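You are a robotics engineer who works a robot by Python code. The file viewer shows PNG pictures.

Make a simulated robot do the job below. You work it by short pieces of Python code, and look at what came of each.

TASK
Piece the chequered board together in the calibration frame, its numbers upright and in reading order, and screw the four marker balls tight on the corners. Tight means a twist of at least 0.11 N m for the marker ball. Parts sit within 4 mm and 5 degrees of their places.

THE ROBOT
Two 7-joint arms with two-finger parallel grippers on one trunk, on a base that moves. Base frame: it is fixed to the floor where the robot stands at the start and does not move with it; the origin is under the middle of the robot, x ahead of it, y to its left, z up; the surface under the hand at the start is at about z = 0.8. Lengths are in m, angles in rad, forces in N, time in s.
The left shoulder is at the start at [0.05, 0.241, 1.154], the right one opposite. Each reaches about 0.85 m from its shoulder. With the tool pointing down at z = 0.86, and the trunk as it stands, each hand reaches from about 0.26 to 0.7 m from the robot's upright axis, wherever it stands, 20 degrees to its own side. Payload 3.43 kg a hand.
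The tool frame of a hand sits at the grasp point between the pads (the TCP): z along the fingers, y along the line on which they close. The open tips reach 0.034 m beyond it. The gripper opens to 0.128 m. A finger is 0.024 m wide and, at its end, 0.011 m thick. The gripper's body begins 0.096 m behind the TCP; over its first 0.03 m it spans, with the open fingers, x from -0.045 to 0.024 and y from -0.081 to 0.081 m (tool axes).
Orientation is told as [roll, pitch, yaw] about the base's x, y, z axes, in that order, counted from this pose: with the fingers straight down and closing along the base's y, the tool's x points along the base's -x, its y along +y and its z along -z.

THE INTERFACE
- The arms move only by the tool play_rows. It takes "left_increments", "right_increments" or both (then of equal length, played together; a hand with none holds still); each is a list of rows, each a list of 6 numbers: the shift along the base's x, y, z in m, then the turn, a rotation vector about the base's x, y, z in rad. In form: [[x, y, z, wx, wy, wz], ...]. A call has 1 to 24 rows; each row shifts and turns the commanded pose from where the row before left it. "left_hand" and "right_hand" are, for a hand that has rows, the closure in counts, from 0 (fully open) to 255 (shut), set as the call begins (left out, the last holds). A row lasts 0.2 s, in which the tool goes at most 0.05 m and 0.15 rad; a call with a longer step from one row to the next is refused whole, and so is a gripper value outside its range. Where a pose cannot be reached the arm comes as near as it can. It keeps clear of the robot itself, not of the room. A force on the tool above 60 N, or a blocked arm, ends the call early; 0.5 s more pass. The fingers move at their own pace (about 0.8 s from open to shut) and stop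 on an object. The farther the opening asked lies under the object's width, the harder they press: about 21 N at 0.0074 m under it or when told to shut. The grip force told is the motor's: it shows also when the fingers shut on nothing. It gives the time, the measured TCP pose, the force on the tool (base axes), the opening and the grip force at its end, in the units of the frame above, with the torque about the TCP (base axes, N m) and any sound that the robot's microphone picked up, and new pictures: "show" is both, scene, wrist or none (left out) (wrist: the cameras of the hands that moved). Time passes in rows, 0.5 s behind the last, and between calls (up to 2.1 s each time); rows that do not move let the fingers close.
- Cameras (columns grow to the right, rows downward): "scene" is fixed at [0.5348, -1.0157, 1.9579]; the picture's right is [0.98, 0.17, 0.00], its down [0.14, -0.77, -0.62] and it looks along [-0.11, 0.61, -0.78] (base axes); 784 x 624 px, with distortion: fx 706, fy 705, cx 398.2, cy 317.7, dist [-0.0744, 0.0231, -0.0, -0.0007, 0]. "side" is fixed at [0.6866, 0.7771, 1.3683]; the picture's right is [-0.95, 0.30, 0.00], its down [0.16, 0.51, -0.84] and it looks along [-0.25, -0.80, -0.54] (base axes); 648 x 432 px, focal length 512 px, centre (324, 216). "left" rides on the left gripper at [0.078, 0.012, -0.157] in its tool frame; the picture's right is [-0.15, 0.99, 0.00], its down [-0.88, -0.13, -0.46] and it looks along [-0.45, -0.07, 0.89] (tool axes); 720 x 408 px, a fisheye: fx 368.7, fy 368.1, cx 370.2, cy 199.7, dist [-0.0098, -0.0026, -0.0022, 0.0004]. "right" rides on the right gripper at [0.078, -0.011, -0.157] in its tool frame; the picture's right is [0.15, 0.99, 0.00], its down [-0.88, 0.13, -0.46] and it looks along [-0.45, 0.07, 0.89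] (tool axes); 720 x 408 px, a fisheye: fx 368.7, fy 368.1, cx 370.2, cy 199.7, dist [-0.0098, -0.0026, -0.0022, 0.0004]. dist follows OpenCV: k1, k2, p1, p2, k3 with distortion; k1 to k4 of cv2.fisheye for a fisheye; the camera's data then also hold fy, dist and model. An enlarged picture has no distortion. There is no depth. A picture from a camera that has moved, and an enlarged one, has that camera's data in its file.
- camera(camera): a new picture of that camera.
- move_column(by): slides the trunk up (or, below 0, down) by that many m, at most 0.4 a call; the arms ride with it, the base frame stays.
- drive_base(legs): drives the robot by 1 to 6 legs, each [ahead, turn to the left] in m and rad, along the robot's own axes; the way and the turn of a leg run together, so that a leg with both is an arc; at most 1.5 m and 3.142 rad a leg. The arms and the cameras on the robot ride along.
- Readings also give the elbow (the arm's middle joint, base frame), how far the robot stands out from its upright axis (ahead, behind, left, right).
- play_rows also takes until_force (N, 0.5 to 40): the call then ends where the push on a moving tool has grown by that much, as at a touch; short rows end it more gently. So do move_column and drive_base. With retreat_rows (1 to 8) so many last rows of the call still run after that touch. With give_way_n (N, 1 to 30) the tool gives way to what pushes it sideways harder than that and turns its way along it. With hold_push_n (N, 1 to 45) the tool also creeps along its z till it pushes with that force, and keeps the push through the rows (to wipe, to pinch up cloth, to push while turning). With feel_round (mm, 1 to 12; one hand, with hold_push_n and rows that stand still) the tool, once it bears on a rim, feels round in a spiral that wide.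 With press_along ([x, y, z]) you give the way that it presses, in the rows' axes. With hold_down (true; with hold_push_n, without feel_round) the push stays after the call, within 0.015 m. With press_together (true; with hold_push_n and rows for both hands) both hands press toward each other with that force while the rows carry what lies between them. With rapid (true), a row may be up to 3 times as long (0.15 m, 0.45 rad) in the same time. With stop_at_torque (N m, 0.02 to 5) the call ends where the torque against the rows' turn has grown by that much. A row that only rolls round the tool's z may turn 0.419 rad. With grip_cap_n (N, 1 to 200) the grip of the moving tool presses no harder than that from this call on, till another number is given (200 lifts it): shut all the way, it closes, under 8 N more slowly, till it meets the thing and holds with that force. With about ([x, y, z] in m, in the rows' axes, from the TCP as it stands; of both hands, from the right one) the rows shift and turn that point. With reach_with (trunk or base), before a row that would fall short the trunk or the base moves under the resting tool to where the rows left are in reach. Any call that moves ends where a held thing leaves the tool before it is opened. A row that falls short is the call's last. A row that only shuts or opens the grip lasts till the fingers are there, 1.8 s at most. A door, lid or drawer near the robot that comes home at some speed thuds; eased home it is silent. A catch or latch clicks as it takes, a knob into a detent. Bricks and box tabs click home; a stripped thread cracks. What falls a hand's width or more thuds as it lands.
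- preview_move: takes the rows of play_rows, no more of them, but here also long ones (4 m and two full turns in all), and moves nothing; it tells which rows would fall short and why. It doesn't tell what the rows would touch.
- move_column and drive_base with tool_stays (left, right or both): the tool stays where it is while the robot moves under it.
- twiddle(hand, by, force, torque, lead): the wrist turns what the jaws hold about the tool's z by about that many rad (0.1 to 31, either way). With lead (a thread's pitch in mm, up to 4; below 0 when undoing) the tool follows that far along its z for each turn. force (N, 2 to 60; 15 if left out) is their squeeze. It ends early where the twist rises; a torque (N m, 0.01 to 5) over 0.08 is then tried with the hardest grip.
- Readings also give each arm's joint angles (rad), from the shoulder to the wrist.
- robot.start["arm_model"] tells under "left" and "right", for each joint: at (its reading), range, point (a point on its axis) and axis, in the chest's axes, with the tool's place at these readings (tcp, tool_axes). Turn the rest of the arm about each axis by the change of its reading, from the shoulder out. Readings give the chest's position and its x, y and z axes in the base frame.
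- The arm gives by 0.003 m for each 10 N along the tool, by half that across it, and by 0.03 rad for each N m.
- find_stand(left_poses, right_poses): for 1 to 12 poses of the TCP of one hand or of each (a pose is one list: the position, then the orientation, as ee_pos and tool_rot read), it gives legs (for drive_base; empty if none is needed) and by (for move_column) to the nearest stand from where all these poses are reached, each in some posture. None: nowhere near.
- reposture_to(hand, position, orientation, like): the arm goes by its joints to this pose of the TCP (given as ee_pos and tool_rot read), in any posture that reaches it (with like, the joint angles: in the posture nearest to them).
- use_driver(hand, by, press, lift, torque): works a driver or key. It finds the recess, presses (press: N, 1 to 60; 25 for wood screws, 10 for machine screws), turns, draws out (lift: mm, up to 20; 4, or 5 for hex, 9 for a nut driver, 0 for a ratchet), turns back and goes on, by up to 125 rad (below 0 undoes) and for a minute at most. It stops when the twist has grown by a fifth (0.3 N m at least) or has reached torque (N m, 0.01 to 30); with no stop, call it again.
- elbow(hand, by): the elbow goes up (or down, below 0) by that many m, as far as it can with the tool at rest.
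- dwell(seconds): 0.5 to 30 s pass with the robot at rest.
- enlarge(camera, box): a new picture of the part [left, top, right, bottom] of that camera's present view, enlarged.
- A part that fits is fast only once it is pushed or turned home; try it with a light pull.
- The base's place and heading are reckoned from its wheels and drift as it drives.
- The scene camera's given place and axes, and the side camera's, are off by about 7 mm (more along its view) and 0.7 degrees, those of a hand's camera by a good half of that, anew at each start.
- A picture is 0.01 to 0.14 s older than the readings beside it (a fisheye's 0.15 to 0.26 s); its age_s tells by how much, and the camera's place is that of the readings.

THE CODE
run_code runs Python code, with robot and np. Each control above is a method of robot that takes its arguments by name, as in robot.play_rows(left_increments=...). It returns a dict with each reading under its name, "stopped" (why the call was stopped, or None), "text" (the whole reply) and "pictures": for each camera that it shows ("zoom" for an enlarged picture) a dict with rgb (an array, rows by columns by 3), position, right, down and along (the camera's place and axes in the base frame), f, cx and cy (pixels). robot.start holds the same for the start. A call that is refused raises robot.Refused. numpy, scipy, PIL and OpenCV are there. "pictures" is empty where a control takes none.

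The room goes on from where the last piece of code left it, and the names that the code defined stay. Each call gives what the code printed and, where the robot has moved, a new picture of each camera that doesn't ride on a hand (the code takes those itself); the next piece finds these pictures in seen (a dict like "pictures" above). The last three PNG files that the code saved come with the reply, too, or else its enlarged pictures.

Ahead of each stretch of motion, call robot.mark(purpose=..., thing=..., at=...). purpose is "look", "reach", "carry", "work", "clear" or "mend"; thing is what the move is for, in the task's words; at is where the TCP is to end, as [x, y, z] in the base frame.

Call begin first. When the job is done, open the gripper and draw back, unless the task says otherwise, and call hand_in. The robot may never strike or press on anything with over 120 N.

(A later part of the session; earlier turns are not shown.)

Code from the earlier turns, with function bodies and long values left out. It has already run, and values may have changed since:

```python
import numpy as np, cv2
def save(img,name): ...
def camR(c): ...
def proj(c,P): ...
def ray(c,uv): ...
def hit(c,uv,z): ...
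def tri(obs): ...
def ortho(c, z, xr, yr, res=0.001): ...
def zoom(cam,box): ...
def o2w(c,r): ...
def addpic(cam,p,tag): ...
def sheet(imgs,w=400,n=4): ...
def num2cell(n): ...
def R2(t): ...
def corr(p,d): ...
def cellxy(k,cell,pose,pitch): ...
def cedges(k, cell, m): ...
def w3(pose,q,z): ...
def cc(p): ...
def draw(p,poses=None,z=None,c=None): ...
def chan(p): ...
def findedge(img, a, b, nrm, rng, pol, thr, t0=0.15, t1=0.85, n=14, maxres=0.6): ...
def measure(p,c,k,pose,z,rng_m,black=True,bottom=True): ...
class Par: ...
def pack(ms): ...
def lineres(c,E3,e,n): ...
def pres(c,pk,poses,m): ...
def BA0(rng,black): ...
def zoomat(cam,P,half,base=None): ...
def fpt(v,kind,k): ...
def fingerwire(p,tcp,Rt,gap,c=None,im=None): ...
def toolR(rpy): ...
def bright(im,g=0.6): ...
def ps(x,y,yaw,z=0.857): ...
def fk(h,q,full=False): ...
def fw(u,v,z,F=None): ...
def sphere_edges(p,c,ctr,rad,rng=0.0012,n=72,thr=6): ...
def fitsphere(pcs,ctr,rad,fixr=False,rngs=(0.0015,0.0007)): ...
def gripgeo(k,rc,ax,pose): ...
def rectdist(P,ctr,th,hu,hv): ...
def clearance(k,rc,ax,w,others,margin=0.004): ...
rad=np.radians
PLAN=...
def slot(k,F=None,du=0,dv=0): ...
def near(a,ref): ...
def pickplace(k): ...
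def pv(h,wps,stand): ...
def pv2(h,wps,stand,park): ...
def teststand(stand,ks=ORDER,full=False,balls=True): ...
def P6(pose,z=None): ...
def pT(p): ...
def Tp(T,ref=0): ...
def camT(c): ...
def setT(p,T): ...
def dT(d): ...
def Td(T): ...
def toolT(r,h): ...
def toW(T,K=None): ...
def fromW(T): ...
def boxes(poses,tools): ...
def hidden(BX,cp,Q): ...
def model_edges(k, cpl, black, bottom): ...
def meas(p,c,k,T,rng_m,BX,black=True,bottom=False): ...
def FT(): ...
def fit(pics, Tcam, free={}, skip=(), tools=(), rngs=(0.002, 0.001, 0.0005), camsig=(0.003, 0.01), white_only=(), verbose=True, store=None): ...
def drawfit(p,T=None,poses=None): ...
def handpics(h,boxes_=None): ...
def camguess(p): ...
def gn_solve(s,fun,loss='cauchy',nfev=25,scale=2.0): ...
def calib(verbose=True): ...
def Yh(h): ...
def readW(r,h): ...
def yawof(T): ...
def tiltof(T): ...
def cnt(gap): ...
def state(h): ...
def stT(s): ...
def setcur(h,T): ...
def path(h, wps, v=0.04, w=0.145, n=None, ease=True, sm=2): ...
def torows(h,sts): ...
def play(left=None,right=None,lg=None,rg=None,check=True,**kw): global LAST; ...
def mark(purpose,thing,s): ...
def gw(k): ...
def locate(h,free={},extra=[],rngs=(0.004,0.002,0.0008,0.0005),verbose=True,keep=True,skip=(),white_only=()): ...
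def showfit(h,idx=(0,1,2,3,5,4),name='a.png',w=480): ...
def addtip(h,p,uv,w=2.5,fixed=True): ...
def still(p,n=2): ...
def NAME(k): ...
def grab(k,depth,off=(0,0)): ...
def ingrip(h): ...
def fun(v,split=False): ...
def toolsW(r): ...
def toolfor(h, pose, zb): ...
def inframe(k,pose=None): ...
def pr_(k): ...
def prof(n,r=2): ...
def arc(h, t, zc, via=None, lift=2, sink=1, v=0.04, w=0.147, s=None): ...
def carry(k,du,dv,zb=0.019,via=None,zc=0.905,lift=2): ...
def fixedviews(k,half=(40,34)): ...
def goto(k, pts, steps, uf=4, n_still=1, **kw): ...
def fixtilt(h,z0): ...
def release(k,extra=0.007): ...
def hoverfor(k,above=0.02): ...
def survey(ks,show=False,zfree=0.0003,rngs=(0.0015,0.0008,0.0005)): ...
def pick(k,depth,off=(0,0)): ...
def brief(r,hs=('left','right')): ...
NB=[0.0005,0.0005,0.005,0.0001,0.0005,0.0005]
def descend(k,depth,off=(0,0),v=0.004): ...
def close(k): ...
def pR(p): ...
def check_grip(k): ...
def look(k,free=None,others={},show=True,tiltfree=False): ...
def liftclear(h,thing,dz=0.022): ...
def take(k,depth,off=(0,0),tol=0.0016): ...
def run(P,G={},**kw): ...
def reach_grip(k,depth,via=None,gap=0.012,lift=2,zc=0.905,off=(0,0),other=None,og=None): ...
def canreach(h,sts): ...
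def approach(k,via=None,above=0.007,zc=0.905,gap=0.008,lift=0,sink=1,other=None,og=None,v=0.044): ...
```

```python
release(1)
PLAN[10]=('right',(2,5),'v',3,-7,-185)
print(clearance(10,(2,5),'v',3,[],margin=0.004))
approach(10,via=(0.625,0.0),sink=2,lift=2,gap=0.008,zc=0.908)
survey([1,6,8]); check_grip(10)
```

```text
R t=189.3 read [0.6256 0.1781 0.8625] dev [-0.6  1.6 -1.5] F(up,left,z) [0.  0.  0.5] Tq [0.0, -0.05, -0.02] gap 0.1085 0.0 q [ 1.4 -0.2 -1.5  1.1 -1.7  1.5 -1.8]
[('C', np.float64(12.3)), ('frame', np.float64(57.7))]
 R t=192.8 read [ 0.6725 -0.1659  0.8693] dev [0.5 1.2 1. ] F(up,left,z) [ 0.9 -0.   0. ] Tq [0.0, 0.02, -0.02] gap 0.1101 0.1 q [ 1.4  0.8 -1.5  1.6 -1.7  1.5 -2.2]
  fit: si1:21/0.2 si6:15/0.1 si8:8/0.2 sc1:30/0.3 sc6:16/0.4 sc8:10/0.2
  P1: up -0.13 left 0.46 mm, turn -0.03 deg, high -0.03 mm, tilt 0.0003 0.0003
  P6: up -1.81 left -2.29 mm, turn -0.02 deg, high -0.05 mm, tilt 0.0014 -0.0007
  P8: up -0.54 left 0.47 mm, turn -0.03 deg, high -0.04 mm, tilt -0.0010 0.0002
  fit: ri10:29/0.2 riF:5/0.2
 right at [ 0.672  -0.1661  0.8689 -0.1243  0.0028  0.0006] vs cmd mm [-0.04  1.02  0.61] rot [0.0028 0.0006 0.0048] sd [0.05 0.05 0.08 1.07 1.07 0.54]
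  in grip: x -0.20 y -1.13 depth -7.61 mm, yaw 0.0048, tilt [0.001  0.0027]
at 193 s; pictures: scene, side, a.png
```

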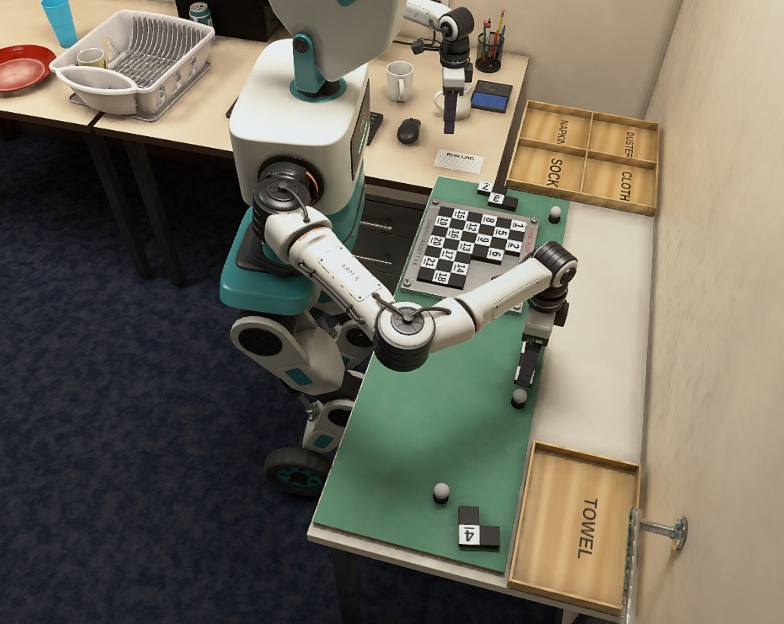

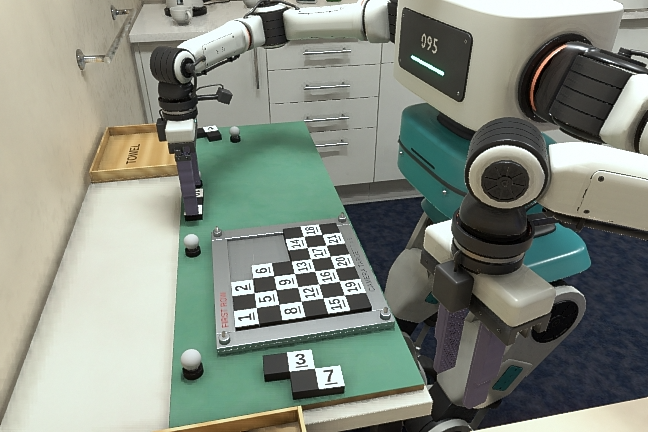

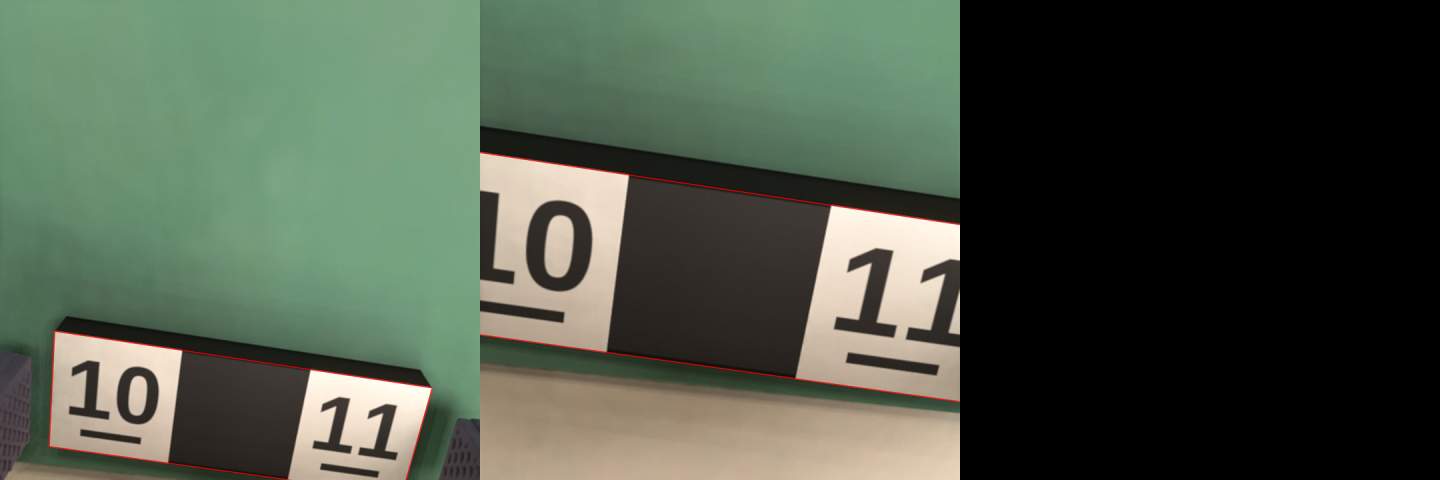

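```python
if take(10,0.0040,tol=0.001):
    run({'right':still(carry(10,0.0013,-0.0038,zb=0.019,via=(0.60,-0.07),zc=0.908,lift=2),2)}); look(10,tiltfree=True)
```

```text
R t=194.0 read [ 0.6714 -0.1671  0.8571] dev [-0.6  0.  -0.2] F(up,left,z) [-0.4 -0.4 -1.1] Tq [0.0, 0.01, 0.01] gap 0.1101 0.0 q [ 1.4  0.8 -1.5  1.6 -1.7  1.5 -2.2]
 right at [ 0.671  -0.167   0.8572 -0.1327  0.0038  0.0007] vs cmd mm [-0.98  0.12 -0.12] rot [ 0.0024  0.0003 -0.0036] sd [0.04 0.04 0.07 1.05 1.06 0.56]
  in grip: x -1.02 y -0.11 depth 4.12 mm, yaw -0.0036, tilt [0.0012 0.0037]
 R t=195.0 read [ 0.6714 -0.1671  0.857 ] dev [ 0.3 -0.1 -0.1] F(up,left,z) [ 0.1  0.1 -0.1] Tq [-0.02, 0.0, -0.02] gap 0.1002 17.1 q [ 1.4  0.8 -1.5  1.6 -1.7  1.5 -2.2]
  fit: ri10:21/0.2 riF:4/0.1 si10:2/0.4 sc10:3/0.1
 right at [ 0.671  -0.1668  0.8567 -0.1326  0.0043  0.0006] vs cmd mm [-0.09  0.12 -0.46] rot [ 0.0004 -0.0001  0.0001] sd [0.06 0.3  0.13 1.15 1.14 0.92]
  in grip: x -1.08 y 0.02 depth 4.58 mm, yaw -0.0036, tilt [0.0011 0.0013]
 R t=196.5 read [ 0.6539 -0.1451  0.9096] dev [1.  0.7 1.6] F(up,left,z) [0.1 0.  0.2] Tq [0.02, -0.01, -0.02] gap 0.1002 17.7 q [ 1.5  0.8 -1.4  1.6 -1.6  1.6 -1.8]
 R t=201.4 read [0.5481 0.0435 0.8838] dev [ 0.5  1.6 -0. ] F(up,left,z) [ 0.5 -0.4 -0.3] Tq [0.0, 0.0, 0.0] gap 0.1002 17.2 q [ 1.3  0.4 -1.4  1.8 -1.8  1.7  1.6]
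  fit: ri1:11/0.4 ri6:8/0.3 ri9:7/0.3 ri8:4/0.4 ri10:22/0.4 ri12:6/0.3 riF:8/0.2 ri13:1/0.3 ri14:5/0.7 ri17:5/0.2 ri20:1/0.4 ri18:4/0.4 si10:3/0.7 sc10:1/0.2
 right at [ 0.5477  0.0422  0.8836 -3.2341  0.0061 -0.0007] vs cmd mm [ 0.1   0.32 -0.23] rot [0.0074 0.0003 0.0004] sd [0.04 0.03 0.05 0.39 0.52 0.22]
  seen tilt in grip [-0.0009  0.0035] assumed [0.0011 0.0013]
  in grip: x -1.15 y 0.03 depth 4.43 mm, yaw -0.0039, tilt [0.0011 0.0013]
  P10: up 1.28 left -3.27 mm, turn 0.04 deg, high 18.62 mm, tilt 0.0074 0.0003
at 201 s; pictures: scene, side, a.png
```

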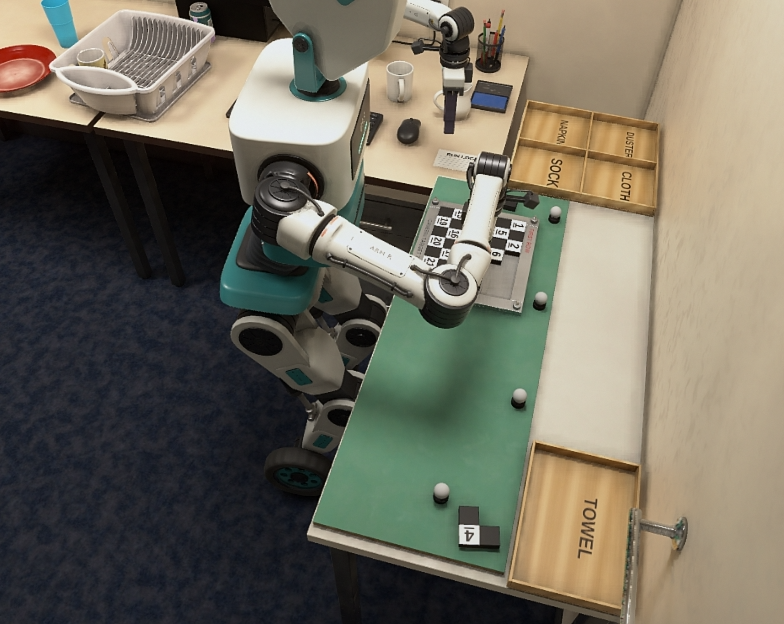

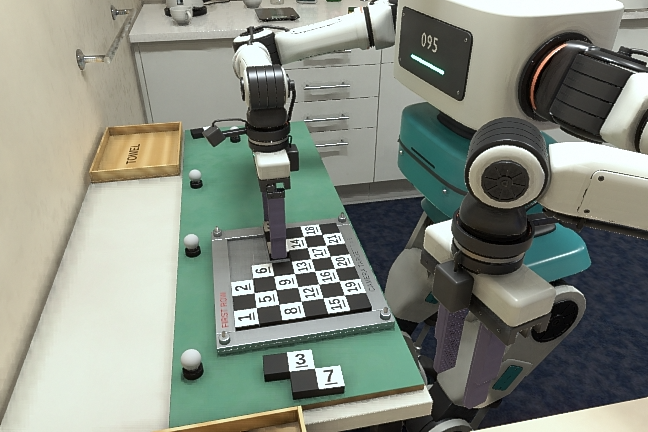

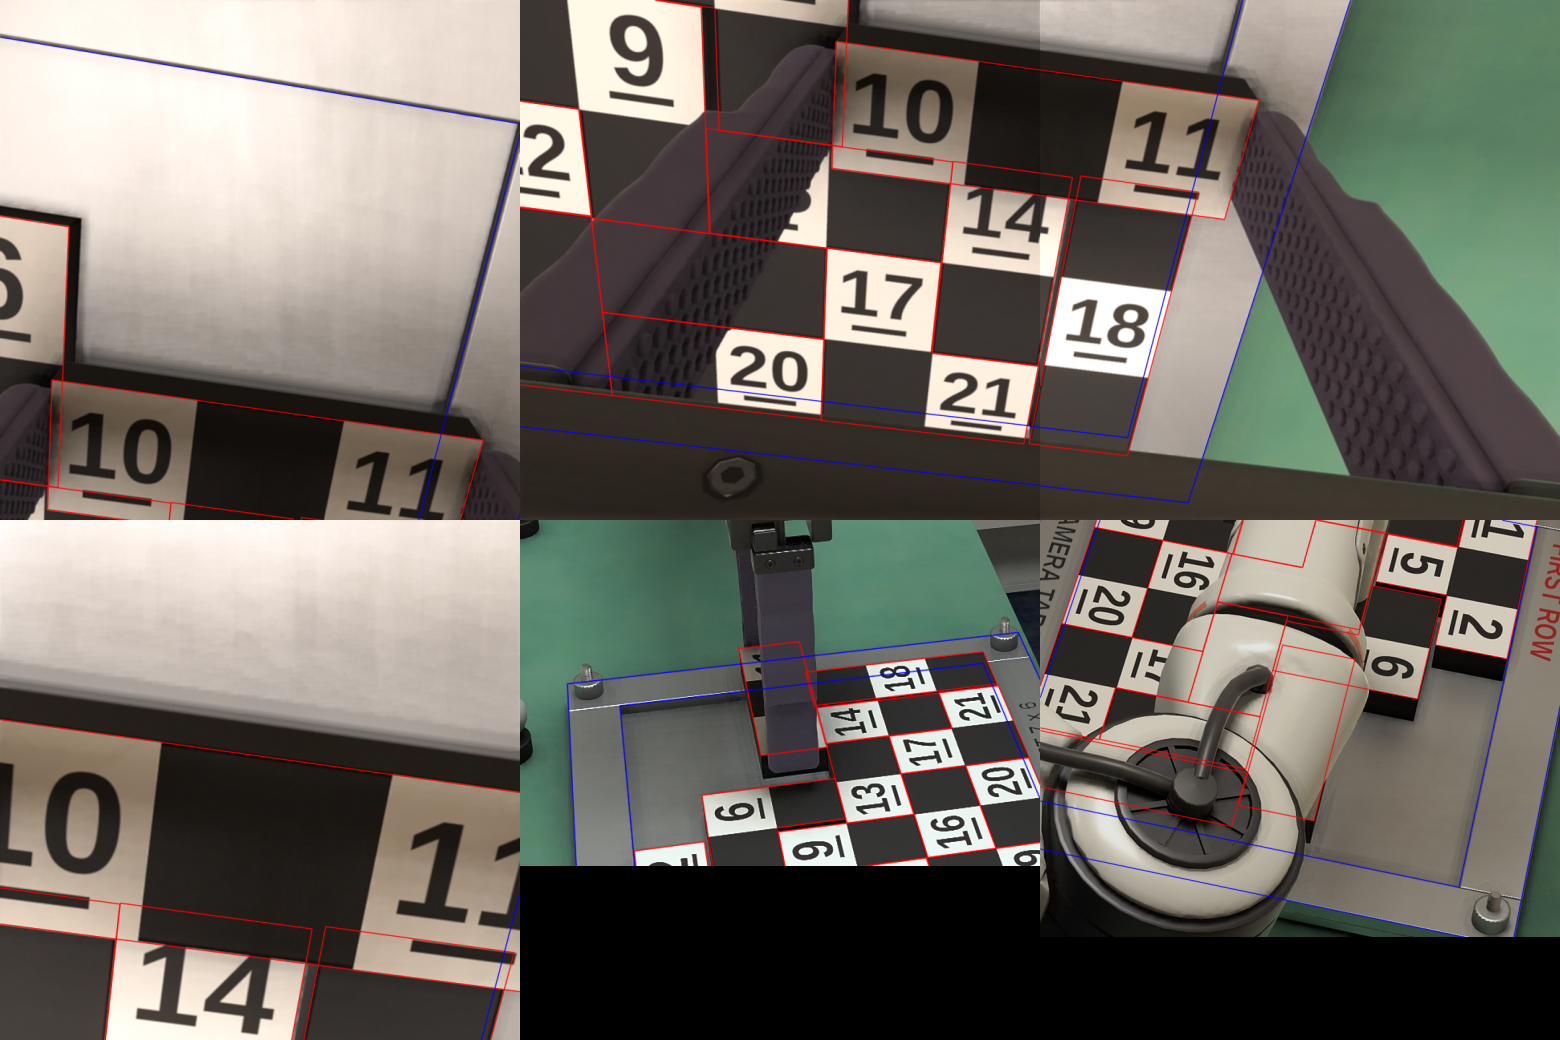

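```python
goto(10,[(1.4,-3.6,14),(1.2,-3.0,9.8),(0.6,1.2,9.2)],[1,2,7],uf=3,n_still=2); look(10,others={6:[0.003,0.003,0.02,0.0001,0.0005,0.0005],1:NB,9:NB})
```

```text
R t=204.0 read [0.5473 0.0476 0.8739] dev [-0.1  0.6 -0.3] F(up,left,z) [-0.5 -0.5 -0.4] Tq [-0.03, -0.01, -0.02] gap 0.1002 17.6 q [ 1.3  0.3 -1.4  1.8 -1.8  1.7  1.6]
  fit: ri1:10/0.3 ri6:8/0.2 ri9:8/0.2 ri8:3/0.3 ri10:22/0.3 ri12:4/0.2 riF:8/0.2 ri13:2/0.4 ri14:5/0.5 ri17:5/0.2 ri20:1/0.2 ri18:4/0.4 si1:4/0.2 si6:4/0.3 si9:4/0.2 si10:2/0.3 sc1:9/0.4 sc6:3/0.4 sc10:1/0.1
 right at [ 0.5478  0.0455  0.8743 -3.2327 -0.0026 -0.0014] vs cmd mm [ 0.31 -1.39  0.16] rot [-0.0012 -0.0004  0.0021] sd [0.04 0.03 0.06 0.46 0.56 0.27]
  in grip: x -1.18 y 0.03 depth 4.35 mm, yaw -0.0048, tilt [0.0011 0.0013]
  P10: up 1.02 left -0.19 mm, turn 0.17 deg, high 9.28 mm, tilt -0.0012 -0.0005
  P6: up -1.67 left -0.72 mm, turn -0.28 deg, high 0.00 mm, tilt 0.0014 -0.0007
  P1: up -0.11 left 0.48 mm, turn -0.03 deg, high 0.04 mm, tilt 0.0003 0.0003
  P9: up -1.27 left 0.72 mm, turn -0.33 deg, high 0.01 mm, tilt 0.0004 -0.0000
at 204 s; pictures: scene, side, a.png
```

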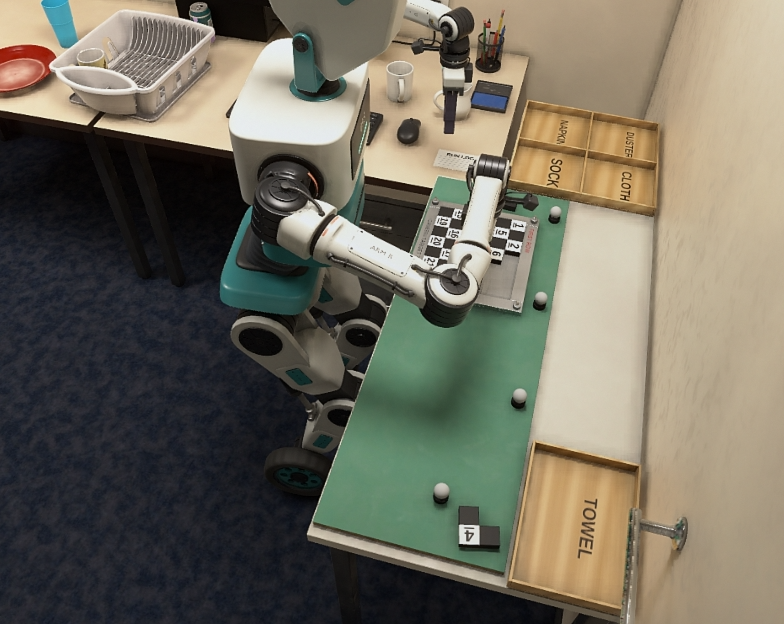

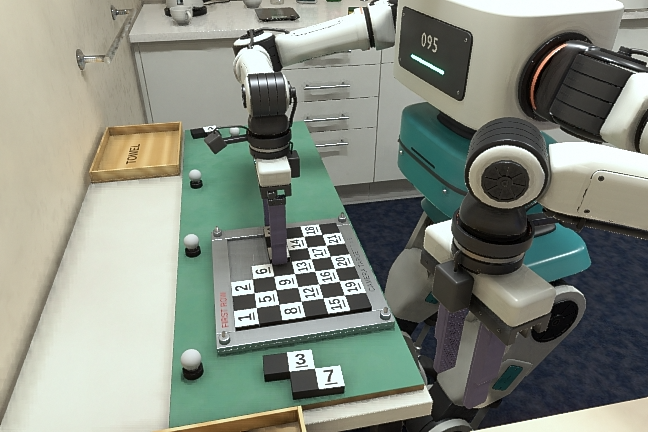

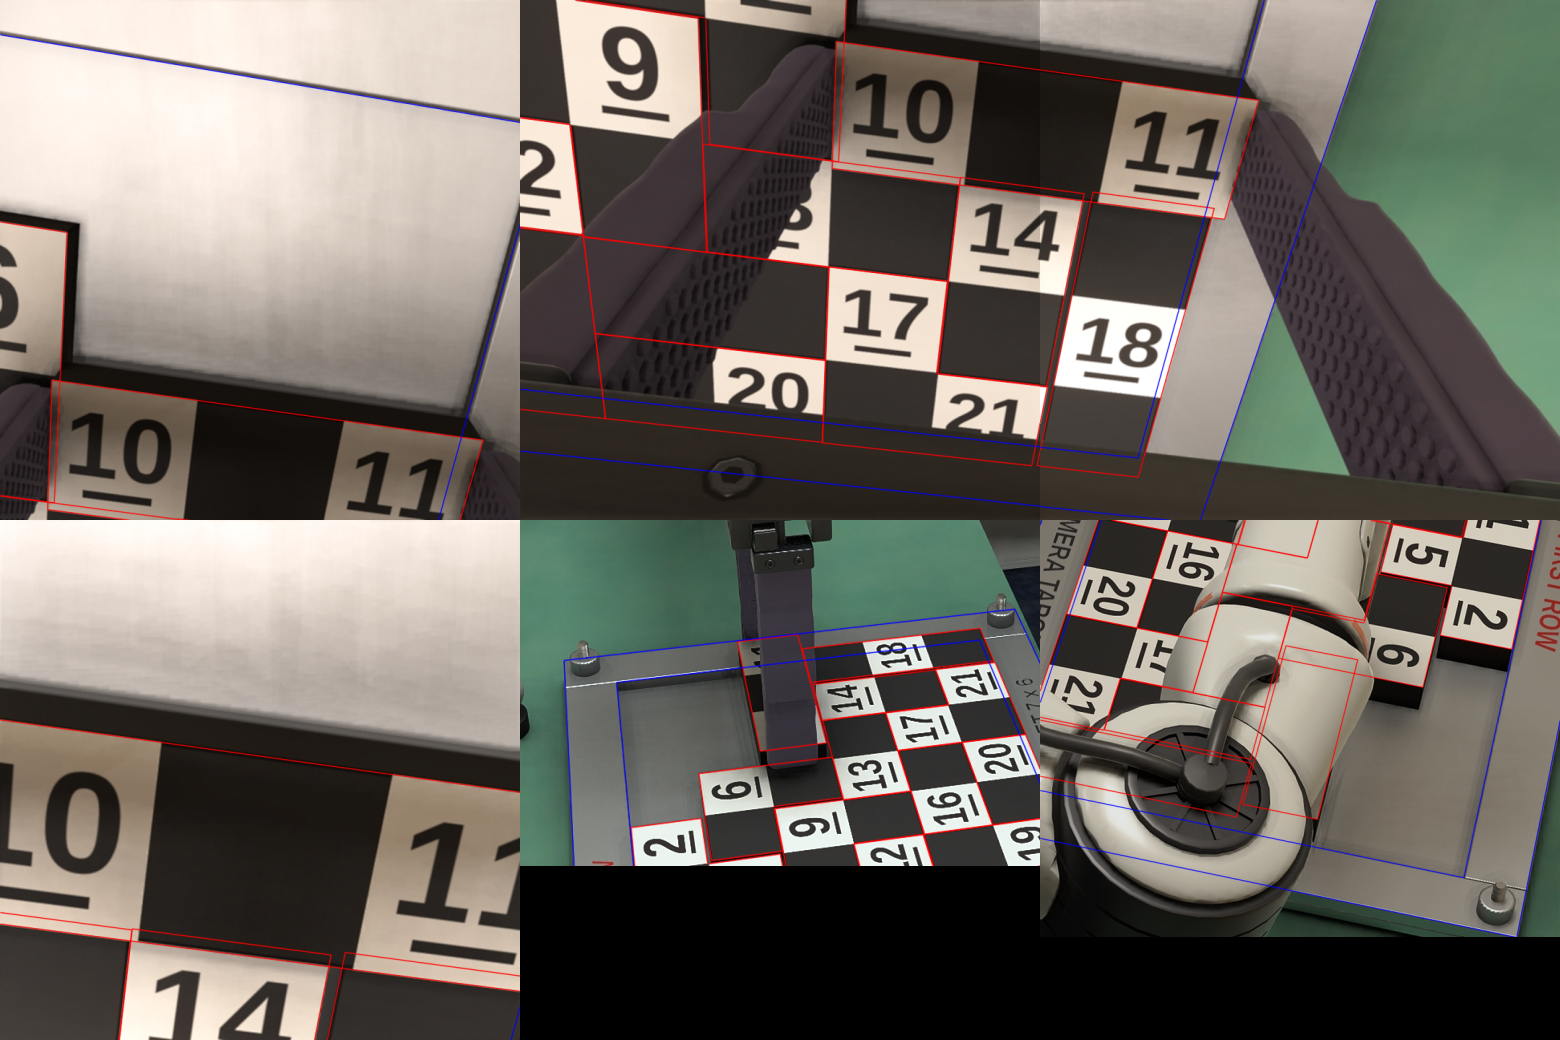

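```python
import inspect
r=goto(10,[(0.3,1.2,8.5),(-0.8,1.1,5.0)],[4,4],uf=3,n_still=2); print(r['stopped'])
look(10,others={6:[0.003,0.003,0.02,0.0001,0.0005,0.0005],18:NB})
```

```text
R t=206.2 read [0.5467 0.0478 0.8707] dev [0.7 0.8 0.6] F(up,left,z) [-1.5 -0.3 -0.5] Tq [0.04, 0.02, 0.02] gap 0.1002 16.8 q [ 1.3  0.3 -1.4  1.8 -1.8  1.7  1.6]
None
  fit: ri1:9/1.8 ri6:6/0.4 ri9:8/2.1 ri8:3/0.3 ri10:22/0.3 ri12:4/0.2 riF:8/0.3 ri13:2/0.2 ri14:5/0.3 ri17:3/0.2 ri18:4/0.2 si6:4/0.5 si10:2/0.4 si18:4/0.1 sc6:3/0.7 sc10:1/0.4
 right at [ 0.5468  0.0478  0.8705 -3.2418 -0.0035 -0.0018] vs cmd mm [0.77 0.84 0.51] rot [-0.0021 -0.0009 -0.0062] sd [0.04 0.03 0.06 0.52 0.63 0.3 ]
  in grip: x -1.18 y 0.03 depth 4.34 mm, yaw -0.0044, tilt [0.0011 0.0013]
  P10: up -0.08 left 1.95 mm, turn -0.38 deg, high 5.50 mm, tilt -0.0021 -0.0009
  P6: up -1.64 left 1.28 mm, turn -0.41 deg, high 0.00 mm, tilt 0.0014 -0.0007
  P18: up -0.35 left 0.15 mm, turn -0.10 deg, high -0.16 mm, tilt 0.0003 0.0009
at 206 s; pictures: scene, side, a.png
```

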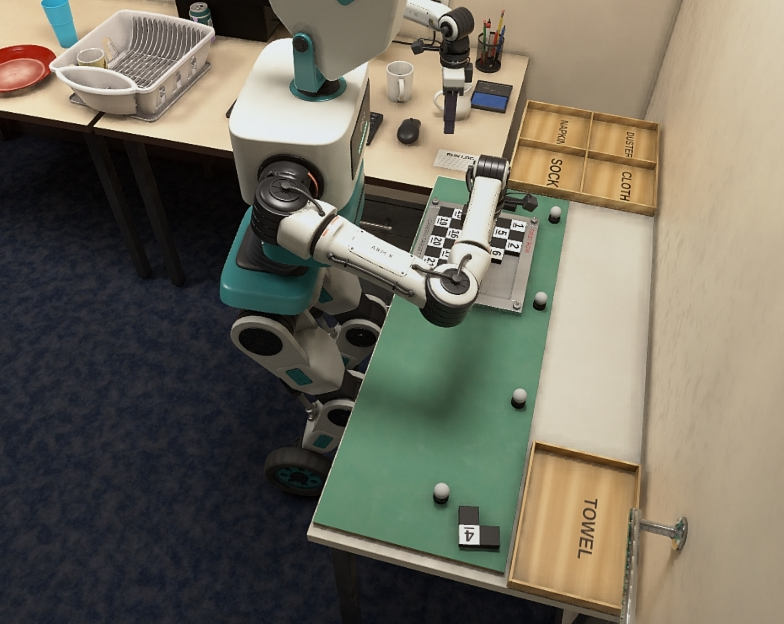

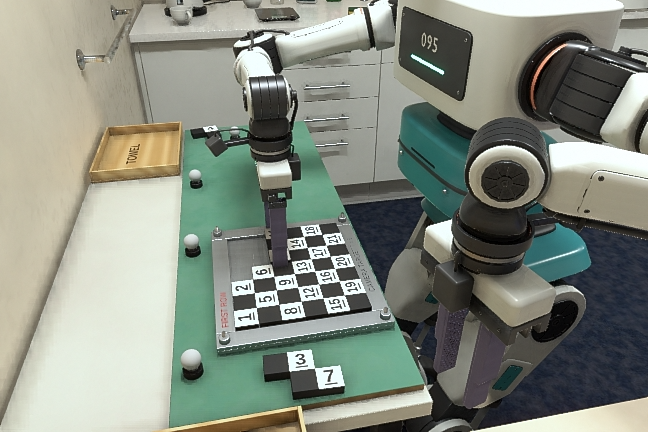

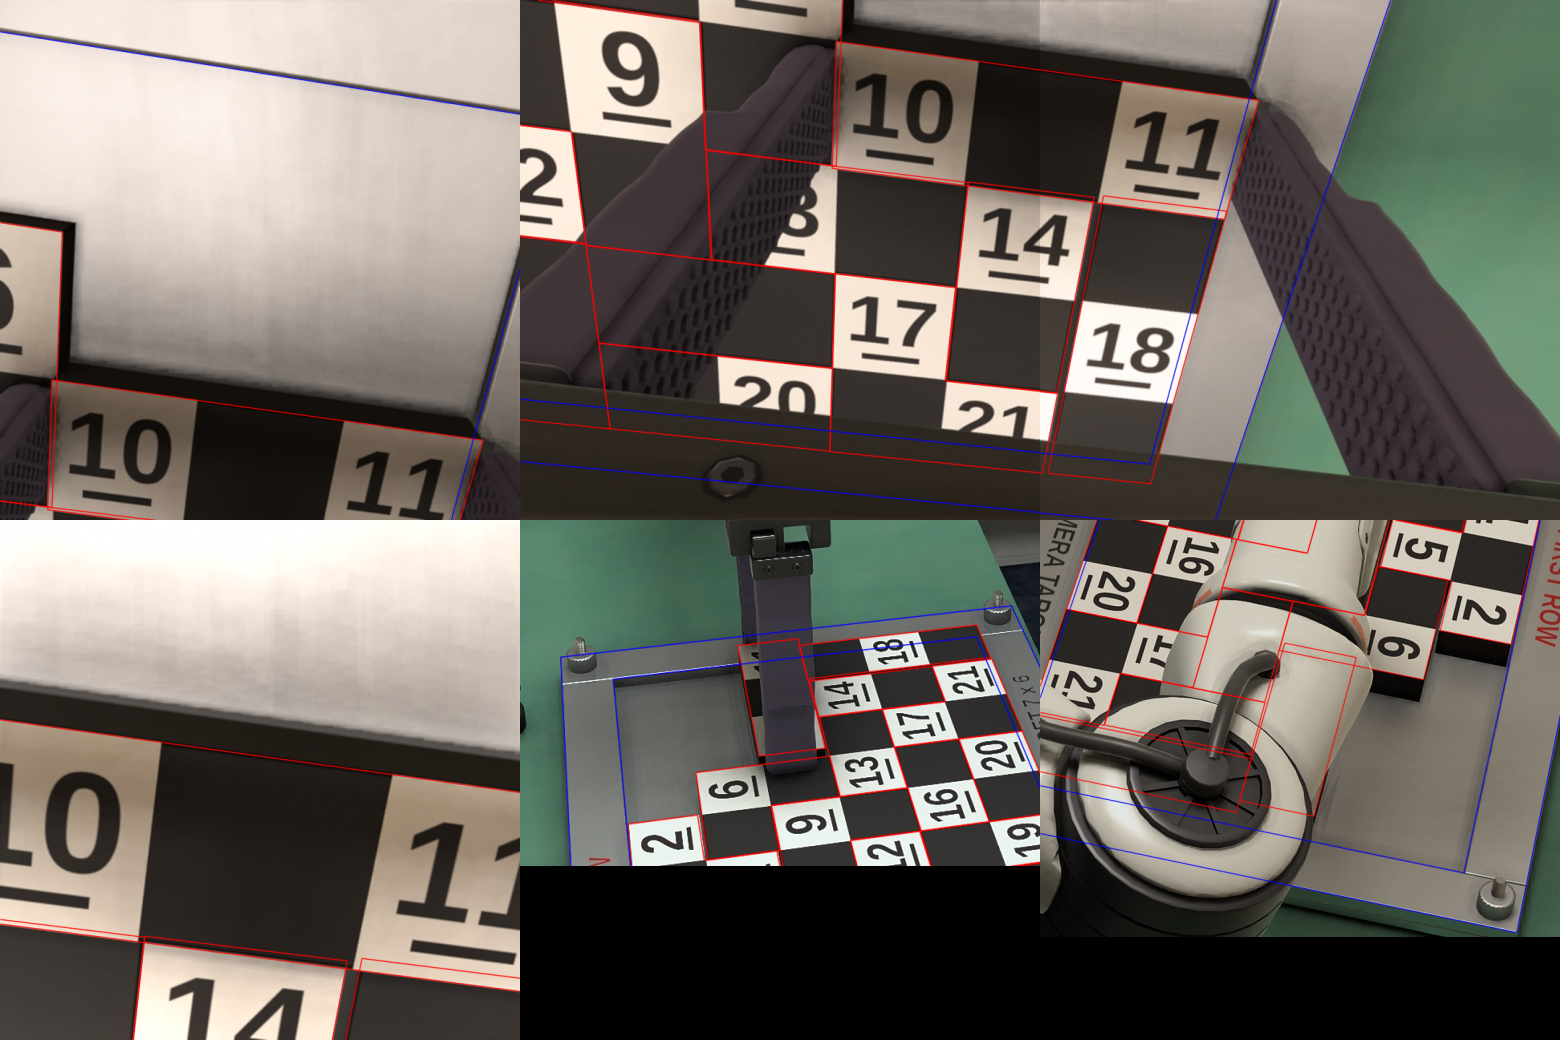

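```python
r=goto(10,[(-1.2,1.7,5.2)],[2],uf=3,n_still=2); print(r['stopped'])
look(10,others={6:NB,18:NB},show=False)
```

```text
R t=207.2 read [0.546  0.0482 0.8695] dev [ 0.3  0.6 -0.8] F(up,left,z) [-0.6  0.4  0.6] Tq [0.08, -0.03, -0.01] gap 0.1002 17.3 q [ 1.3  0.3 -1.4  1.8 -1.8  1.7  1.6]
None
  fit: ri1:9/1.9 ri6:6/0.3 ri9:8/2.0 ri8:3/0.2 ri10:22/0.3 ri12:4/0.2 riF:7/0.3 ri13:2/0.2 ri14:5/0.2 ri17:3/0.2 ri18:3/0.3 si6:4/0.5 si10:3/0.2 si18:4/0.2 sc6:3/0.5 sc10:1/0.4
 right at [ 0.5457  0.0477  0.8697 -3.2331 -0.0019 -0.0025] vs cmd mm [-0.03  0.1  -0.59] rot [-0.0005 -0.0015  0.0022] sd [0.04 0.03 0.06 0.53 0.64 0.29]
  in grip: x -1.17 y 0.04 depth 4.36 mm, yaw -0.0045, tilt [0.0011 0.0013]
  P10: up -1.18 left 1.78 mm, turn 0.13 deg, high 4.63 mm, tilt -0.0005 -0.0015
  P6: up -1.66 left 1.25 mm, turn -0.44 deg, high -0.11 mm, tilt 0.0015 -0.0007
  P18: up -0.71 left 0.19 mm, turn -0.19 deg, high -0.15 mm, tilt 0.0004 0.0009
at 207 s; pictures: scene, side, 1220_zoom.png, 1221_zoom.png, 1222_zoom.png
```

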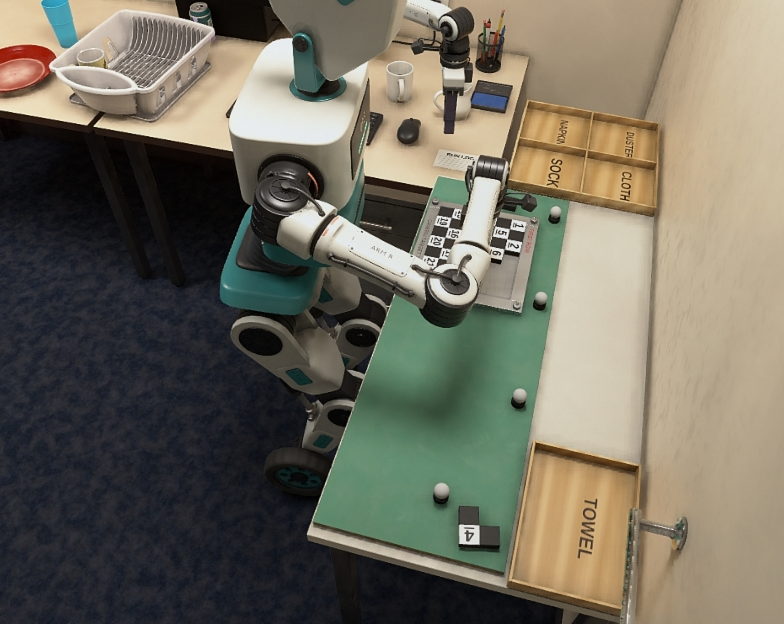

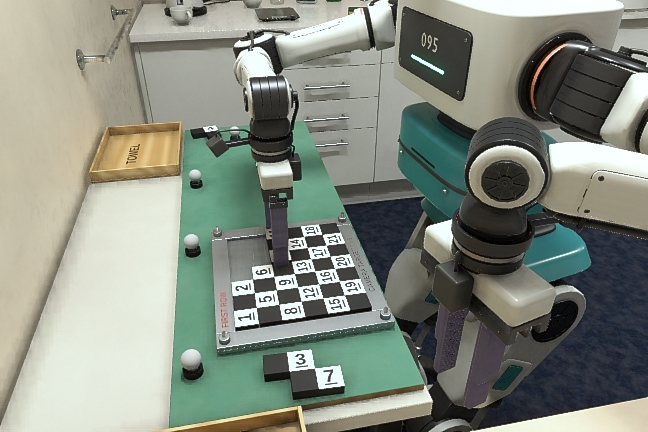

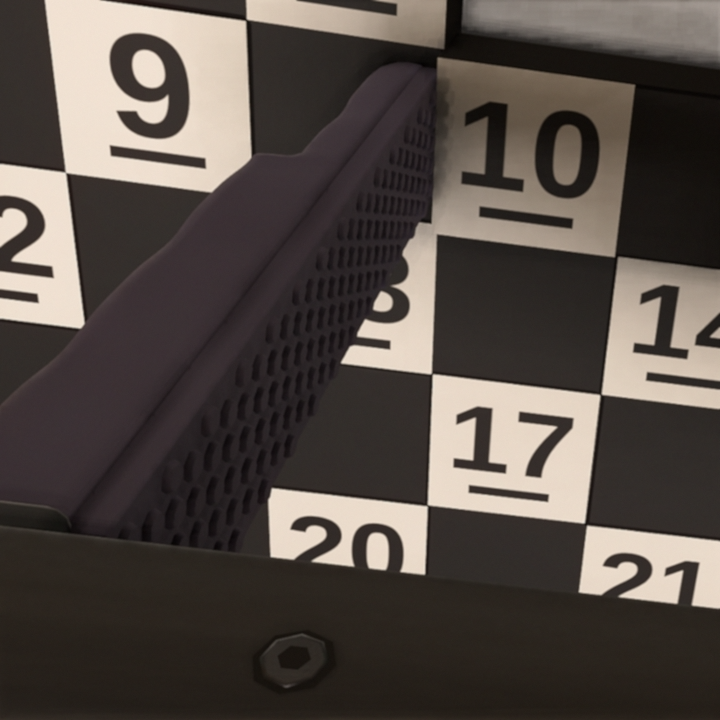

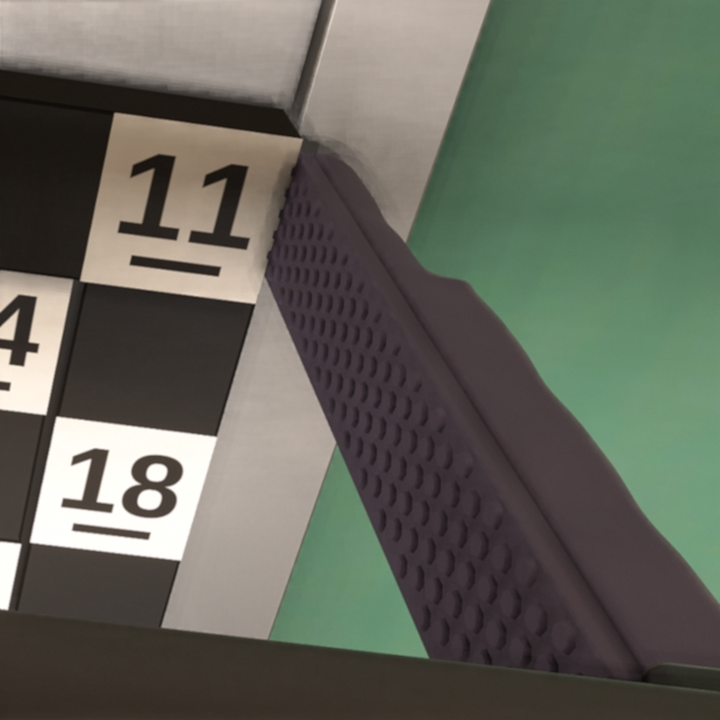

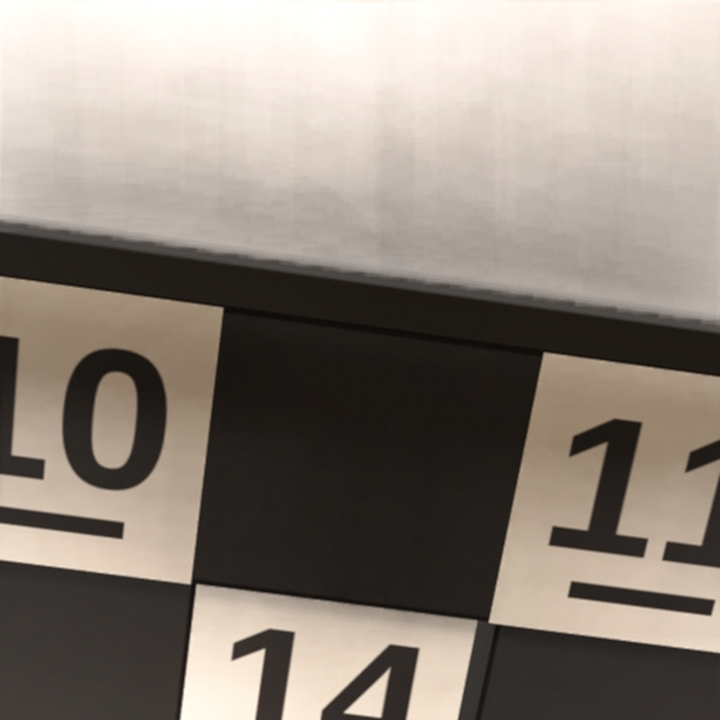

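```python
release(10); liftclear('right',NAME(10))
for y0,y1 in((-83,-5),(-263,-185)):
    PLAN[4]=('right',(0,5.5),'v',2,y0,y1); t=hoverfor(4,0.007); print(y0,t.round(4))
    c,y=gripgeo(4,(0,5.5),'v',slot(4)); e=np.r_[c,0.885,near(y,rad(y1)),0,0]
    a=arc('right',t,0.905,lift=0,sink=2,v=0.044); print(len(a),canreach('right',a)[:300])
    print(canreach('right',[a[len(a)//3],a[2*len(a)//3],t,np.r_[t[:2],0.91,t[3:]],(np.r_[t[:2],0.91,t[3:]]+e)/2,e])[:300])
print(clearance(4,(0,5.5),'v',2,[]),clearance(3,(0.5,4),'u',2,[]))
t=hoverfor(3,0.007); print(t); print(state('left'))
print(canreach('left',arc('left',t,0.905,lift=0,sink=1))[:300])
```

```text
R t=208.0 read [0.5456 0.0479 0.8695] dev [-0.1  0.2 -0.2] F(up,left,z) [-0.   0.5  0.4] Tq [-0.02, 0.0, -0.03] gap 0.1086 0.2 q [ 1.3  0.3 -1.4  1.8 -1.8  1.7  1.6]
 R t=208.9 read [0.5452 0.048  0.8904] dev [-0.5  0.3 -1.3] F(up,left,z) [-0.5 -0.  -0.2] Tq [0.02, -0.05, 0.01] gap 0.1086 0.1 q [ 1.4  0.3 -1.4  1.8 -1.8  1.7  1.6]
-83 [ 0.6125 -0.54    0.8683 -1.4487  0.      0.    ]
18 every row is in reach
every row is in reach
-263 [ 0.6125 -0.54    0.8683 -4.5903  0.      0.    ]
18 every row is in reach
every row is in reach
[('D', np.float64(105.6)), ('D', np.float64(48.1))] [('frame', np.float64(99.6)), ('frame', np.float64(11.4))]
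[ 0.57375234  0.32287759  0.86831211 -0.14059308  0.          0.        ]
[0.43 0.46 0.94 0.15 0.   0.  ]
every row is in reach
at 209 s; pictures: scene, side
```

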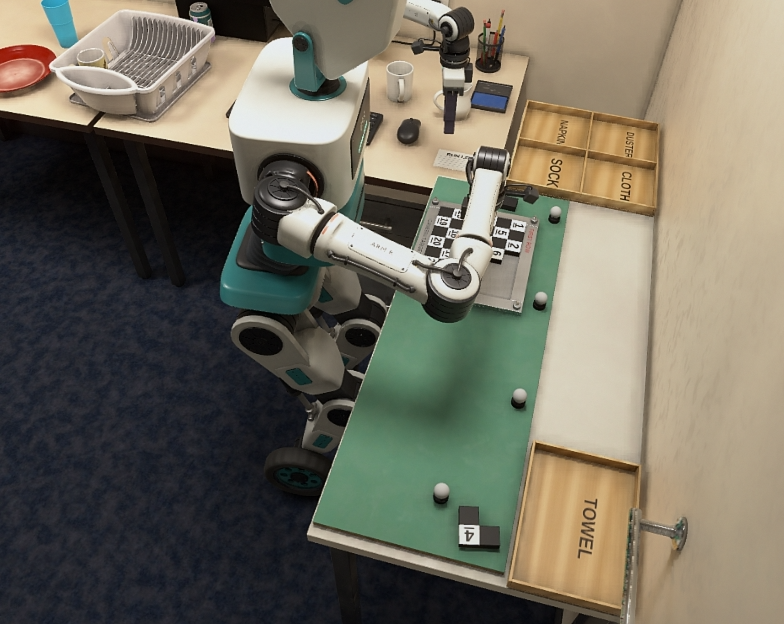

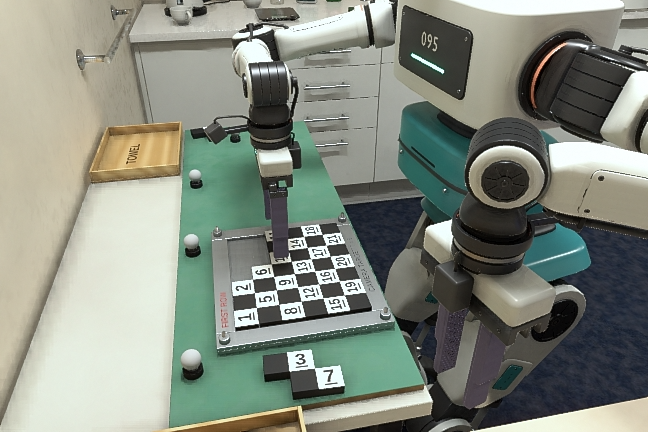

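```python
PLAN[4]=('right',(0,5.5),'v',2,-263,-185)
t3=hoverfor(3,0.007); t4=hoverfor(4,0.007)
pl=path('left',[np.r_[0.52,0.37,0.91,0.0,0,0],np.r_[t3[:2],0.885,t3[3:]],t3],n=14) if False else arc('left',t3,0.94,lift=3,sink=2,v=0.022)
for q in pl: print(q.round(3))
pr4=arc('right',t4,0.905,via=(0.59,-0.25),lift=0,sink=2,v=0.044)
for q in pr4: print(q.round(3))
```

```text
[0.43 0.46 0.94 0.15 0.   0.  ]
[0.43 0.46 0.94 0.15 0.   0.  ]
[0.43 0.46 0.94 0.15 0.   0.  ]
[0.435 0.455 0.94  0.14  0.    0.   ]
[0.444 0.446 0.94  0.121 0.    0.   ]
[0.459 0.433 0.94  0.092 0.    0.   ]
[0.473 0.419 0.94  0.063 0.    0.   ]
[0.488 0.405 0.94  0.034 0.    0.   ]
[0.502 0.391 0.94  0.005 0.    0.   ]
[ 0.516  0.378  0.94  -0.024  0.     0.   ]
[ 0.531  0.364  0.94  -0.053  0.     0.   ]
[ 0.545  0.35   0.94  -0.082  0.     0.   ]
[ 0.559  0.337  0.926 -0.112  0.     0.   ]
[ 0.569  0.327  0.904 -0.131  0.     0.   ]
[ 0.574  0.323  0.885 -0.141  0.     0.   ]
[ 0.574  0.323  0.873 -0.141  0.     0.   ]
[ 0.574  0.323  0.868 -0.141  0.     0.   ]
[ 0.548  0.034  0.898 -3.265 -0.002 -0.002]
[ 0.553  0.006  0.905 -3.33  -0.002 -0.002]
[ 0.56  -0.036  0.905 -3.427 -0.002 -0.002]
[ 0.567 -0.077  0.905 -3.524 -0.001 -0.002]
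[ 0.573 -0.119  0.905 -3.621 -0.001 -0.002]
[ 0.579 -0.161  0.905 -3.718 -0.001 -0.002]
[ 0.584 -0.203  0.905 -3.815 -0.001 -0.001]
[ 0.589 -0.245  0.905 -3.912 -0.001 -0.001]
[ 0.594 -0.287  0.905 -4.009 -0.001 -0.001]
[ 0.598 -0.329  0.905 -4.106 -0.001 -0.001]
[ 0.602 -0.371  0.905 -4.203 -0.001 -0.001]
[ 0.605 -0.413  0.905 -4.299 -0.    -0.001]
[ 0.608 -0.456  0.905 -4.396 -0.    -0.   ]
[ 0.611 -0.498  0.905 -4.493 -0.    -0.   ]
[ 0.612 -0.526  0.904 -4.558 -0.    -0.   ]
[ 0.613 -0.54   0.885 -4.59   0.     0.   ]
[ 0.613 -0.54   0.873 -4.59   0.     0.   ]
[ 0.613 -0.54   0.868 -4.59   0.     0.   ]
at 209 s; pictures: none, as the robot has not moved
```

```python
mark('reach',NAME(3),t3)
r=run({'left':still(pl,4),'right':still(pr4,3)},{'left':gw(3)+0.008,'right':gw(4)+0.008}); print(r['stopped'])
survey([10,6,18,1,13,14],True)
check_grip(3)
```

```text
L t=213.2 read [0.572  0.3226 0.8683] dev [-1.8 -0.3 -0.1] F(up,left,z) [0.3 0.3 0.3] Tq [0.0, -0.01, -0.01] gap 0.0755 0.1 q [ 1.6  0.9 -1.8  1.9 -1.6  1.4 -2.3]
 R t=213.2 read [ 0.6134 -0.5371  0.8679] dev [ 0.8  2.9 -0.4] F(up,left,z) [ 0.1 -0.4  1. ] Tq [0.01, -0.01, -0.02] gap 0.0754 0.1 q [ 1.2  1.3 -1.2  1.1 -1.6  1.5  1.3]
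None
  fit: si1:14/0.2 si6:3/0.3 sc1:32/0.3 sc6:16/0.4 sc10:25/0.4 sc13:16/0.3 sc14:15/0.3 sc18:8/0.3
  P10: up -1.09 left 1.39 mm, turn 0.25 deg, high -0.01 mm, tilt 0.0002 -0.0006
  P6: up -1.34 left 1.21 mm, turn -0.39 deg, high -0.16 mm, tilt 0.0014 -0.0013
  P18: up -0.72 left 0.46 mm, turn -0.04 deg, high -0.12 mm, tilt 0.0008 0.0010
  P1: up -0.49 left 0.38 mm, turn -0.62 deg, high -0.03 mm, tilt 0.0004 -0.0000
  P13: up -1.27 left 1.26 mm, turn 0.08 deg, high -0.04 mm, tilt 0.0001 -0.0001
  P14: up -1.05 left 1.76 mm, turn 0.07 deg, high -0.05 mm, tilt 0.0003 0.0000
  fit: le3:31/0.3 le9:1/1.5 le8:7/0.2 le12:9/0.3 le16:2/0.2 le19:2/0.1 leF:3/0.7 le1:5/0.4
 left at [ 0.5725  0.3225  0.869  -0.1455  0.004   0.0007] vs cmd mm [-1.26 -0.39  0.71] rot [ 0.004   0.0007 -0.0049] sd [0.04 0.02 0.06 0.48 0.47 0.23]
  in grip: x -1.25 y 0.41 depth -7.71 mm, yaw -0.0049, tilt [0.0013 0.0038]
at 213 s; pictures: scene, side, b.png, a.png
```

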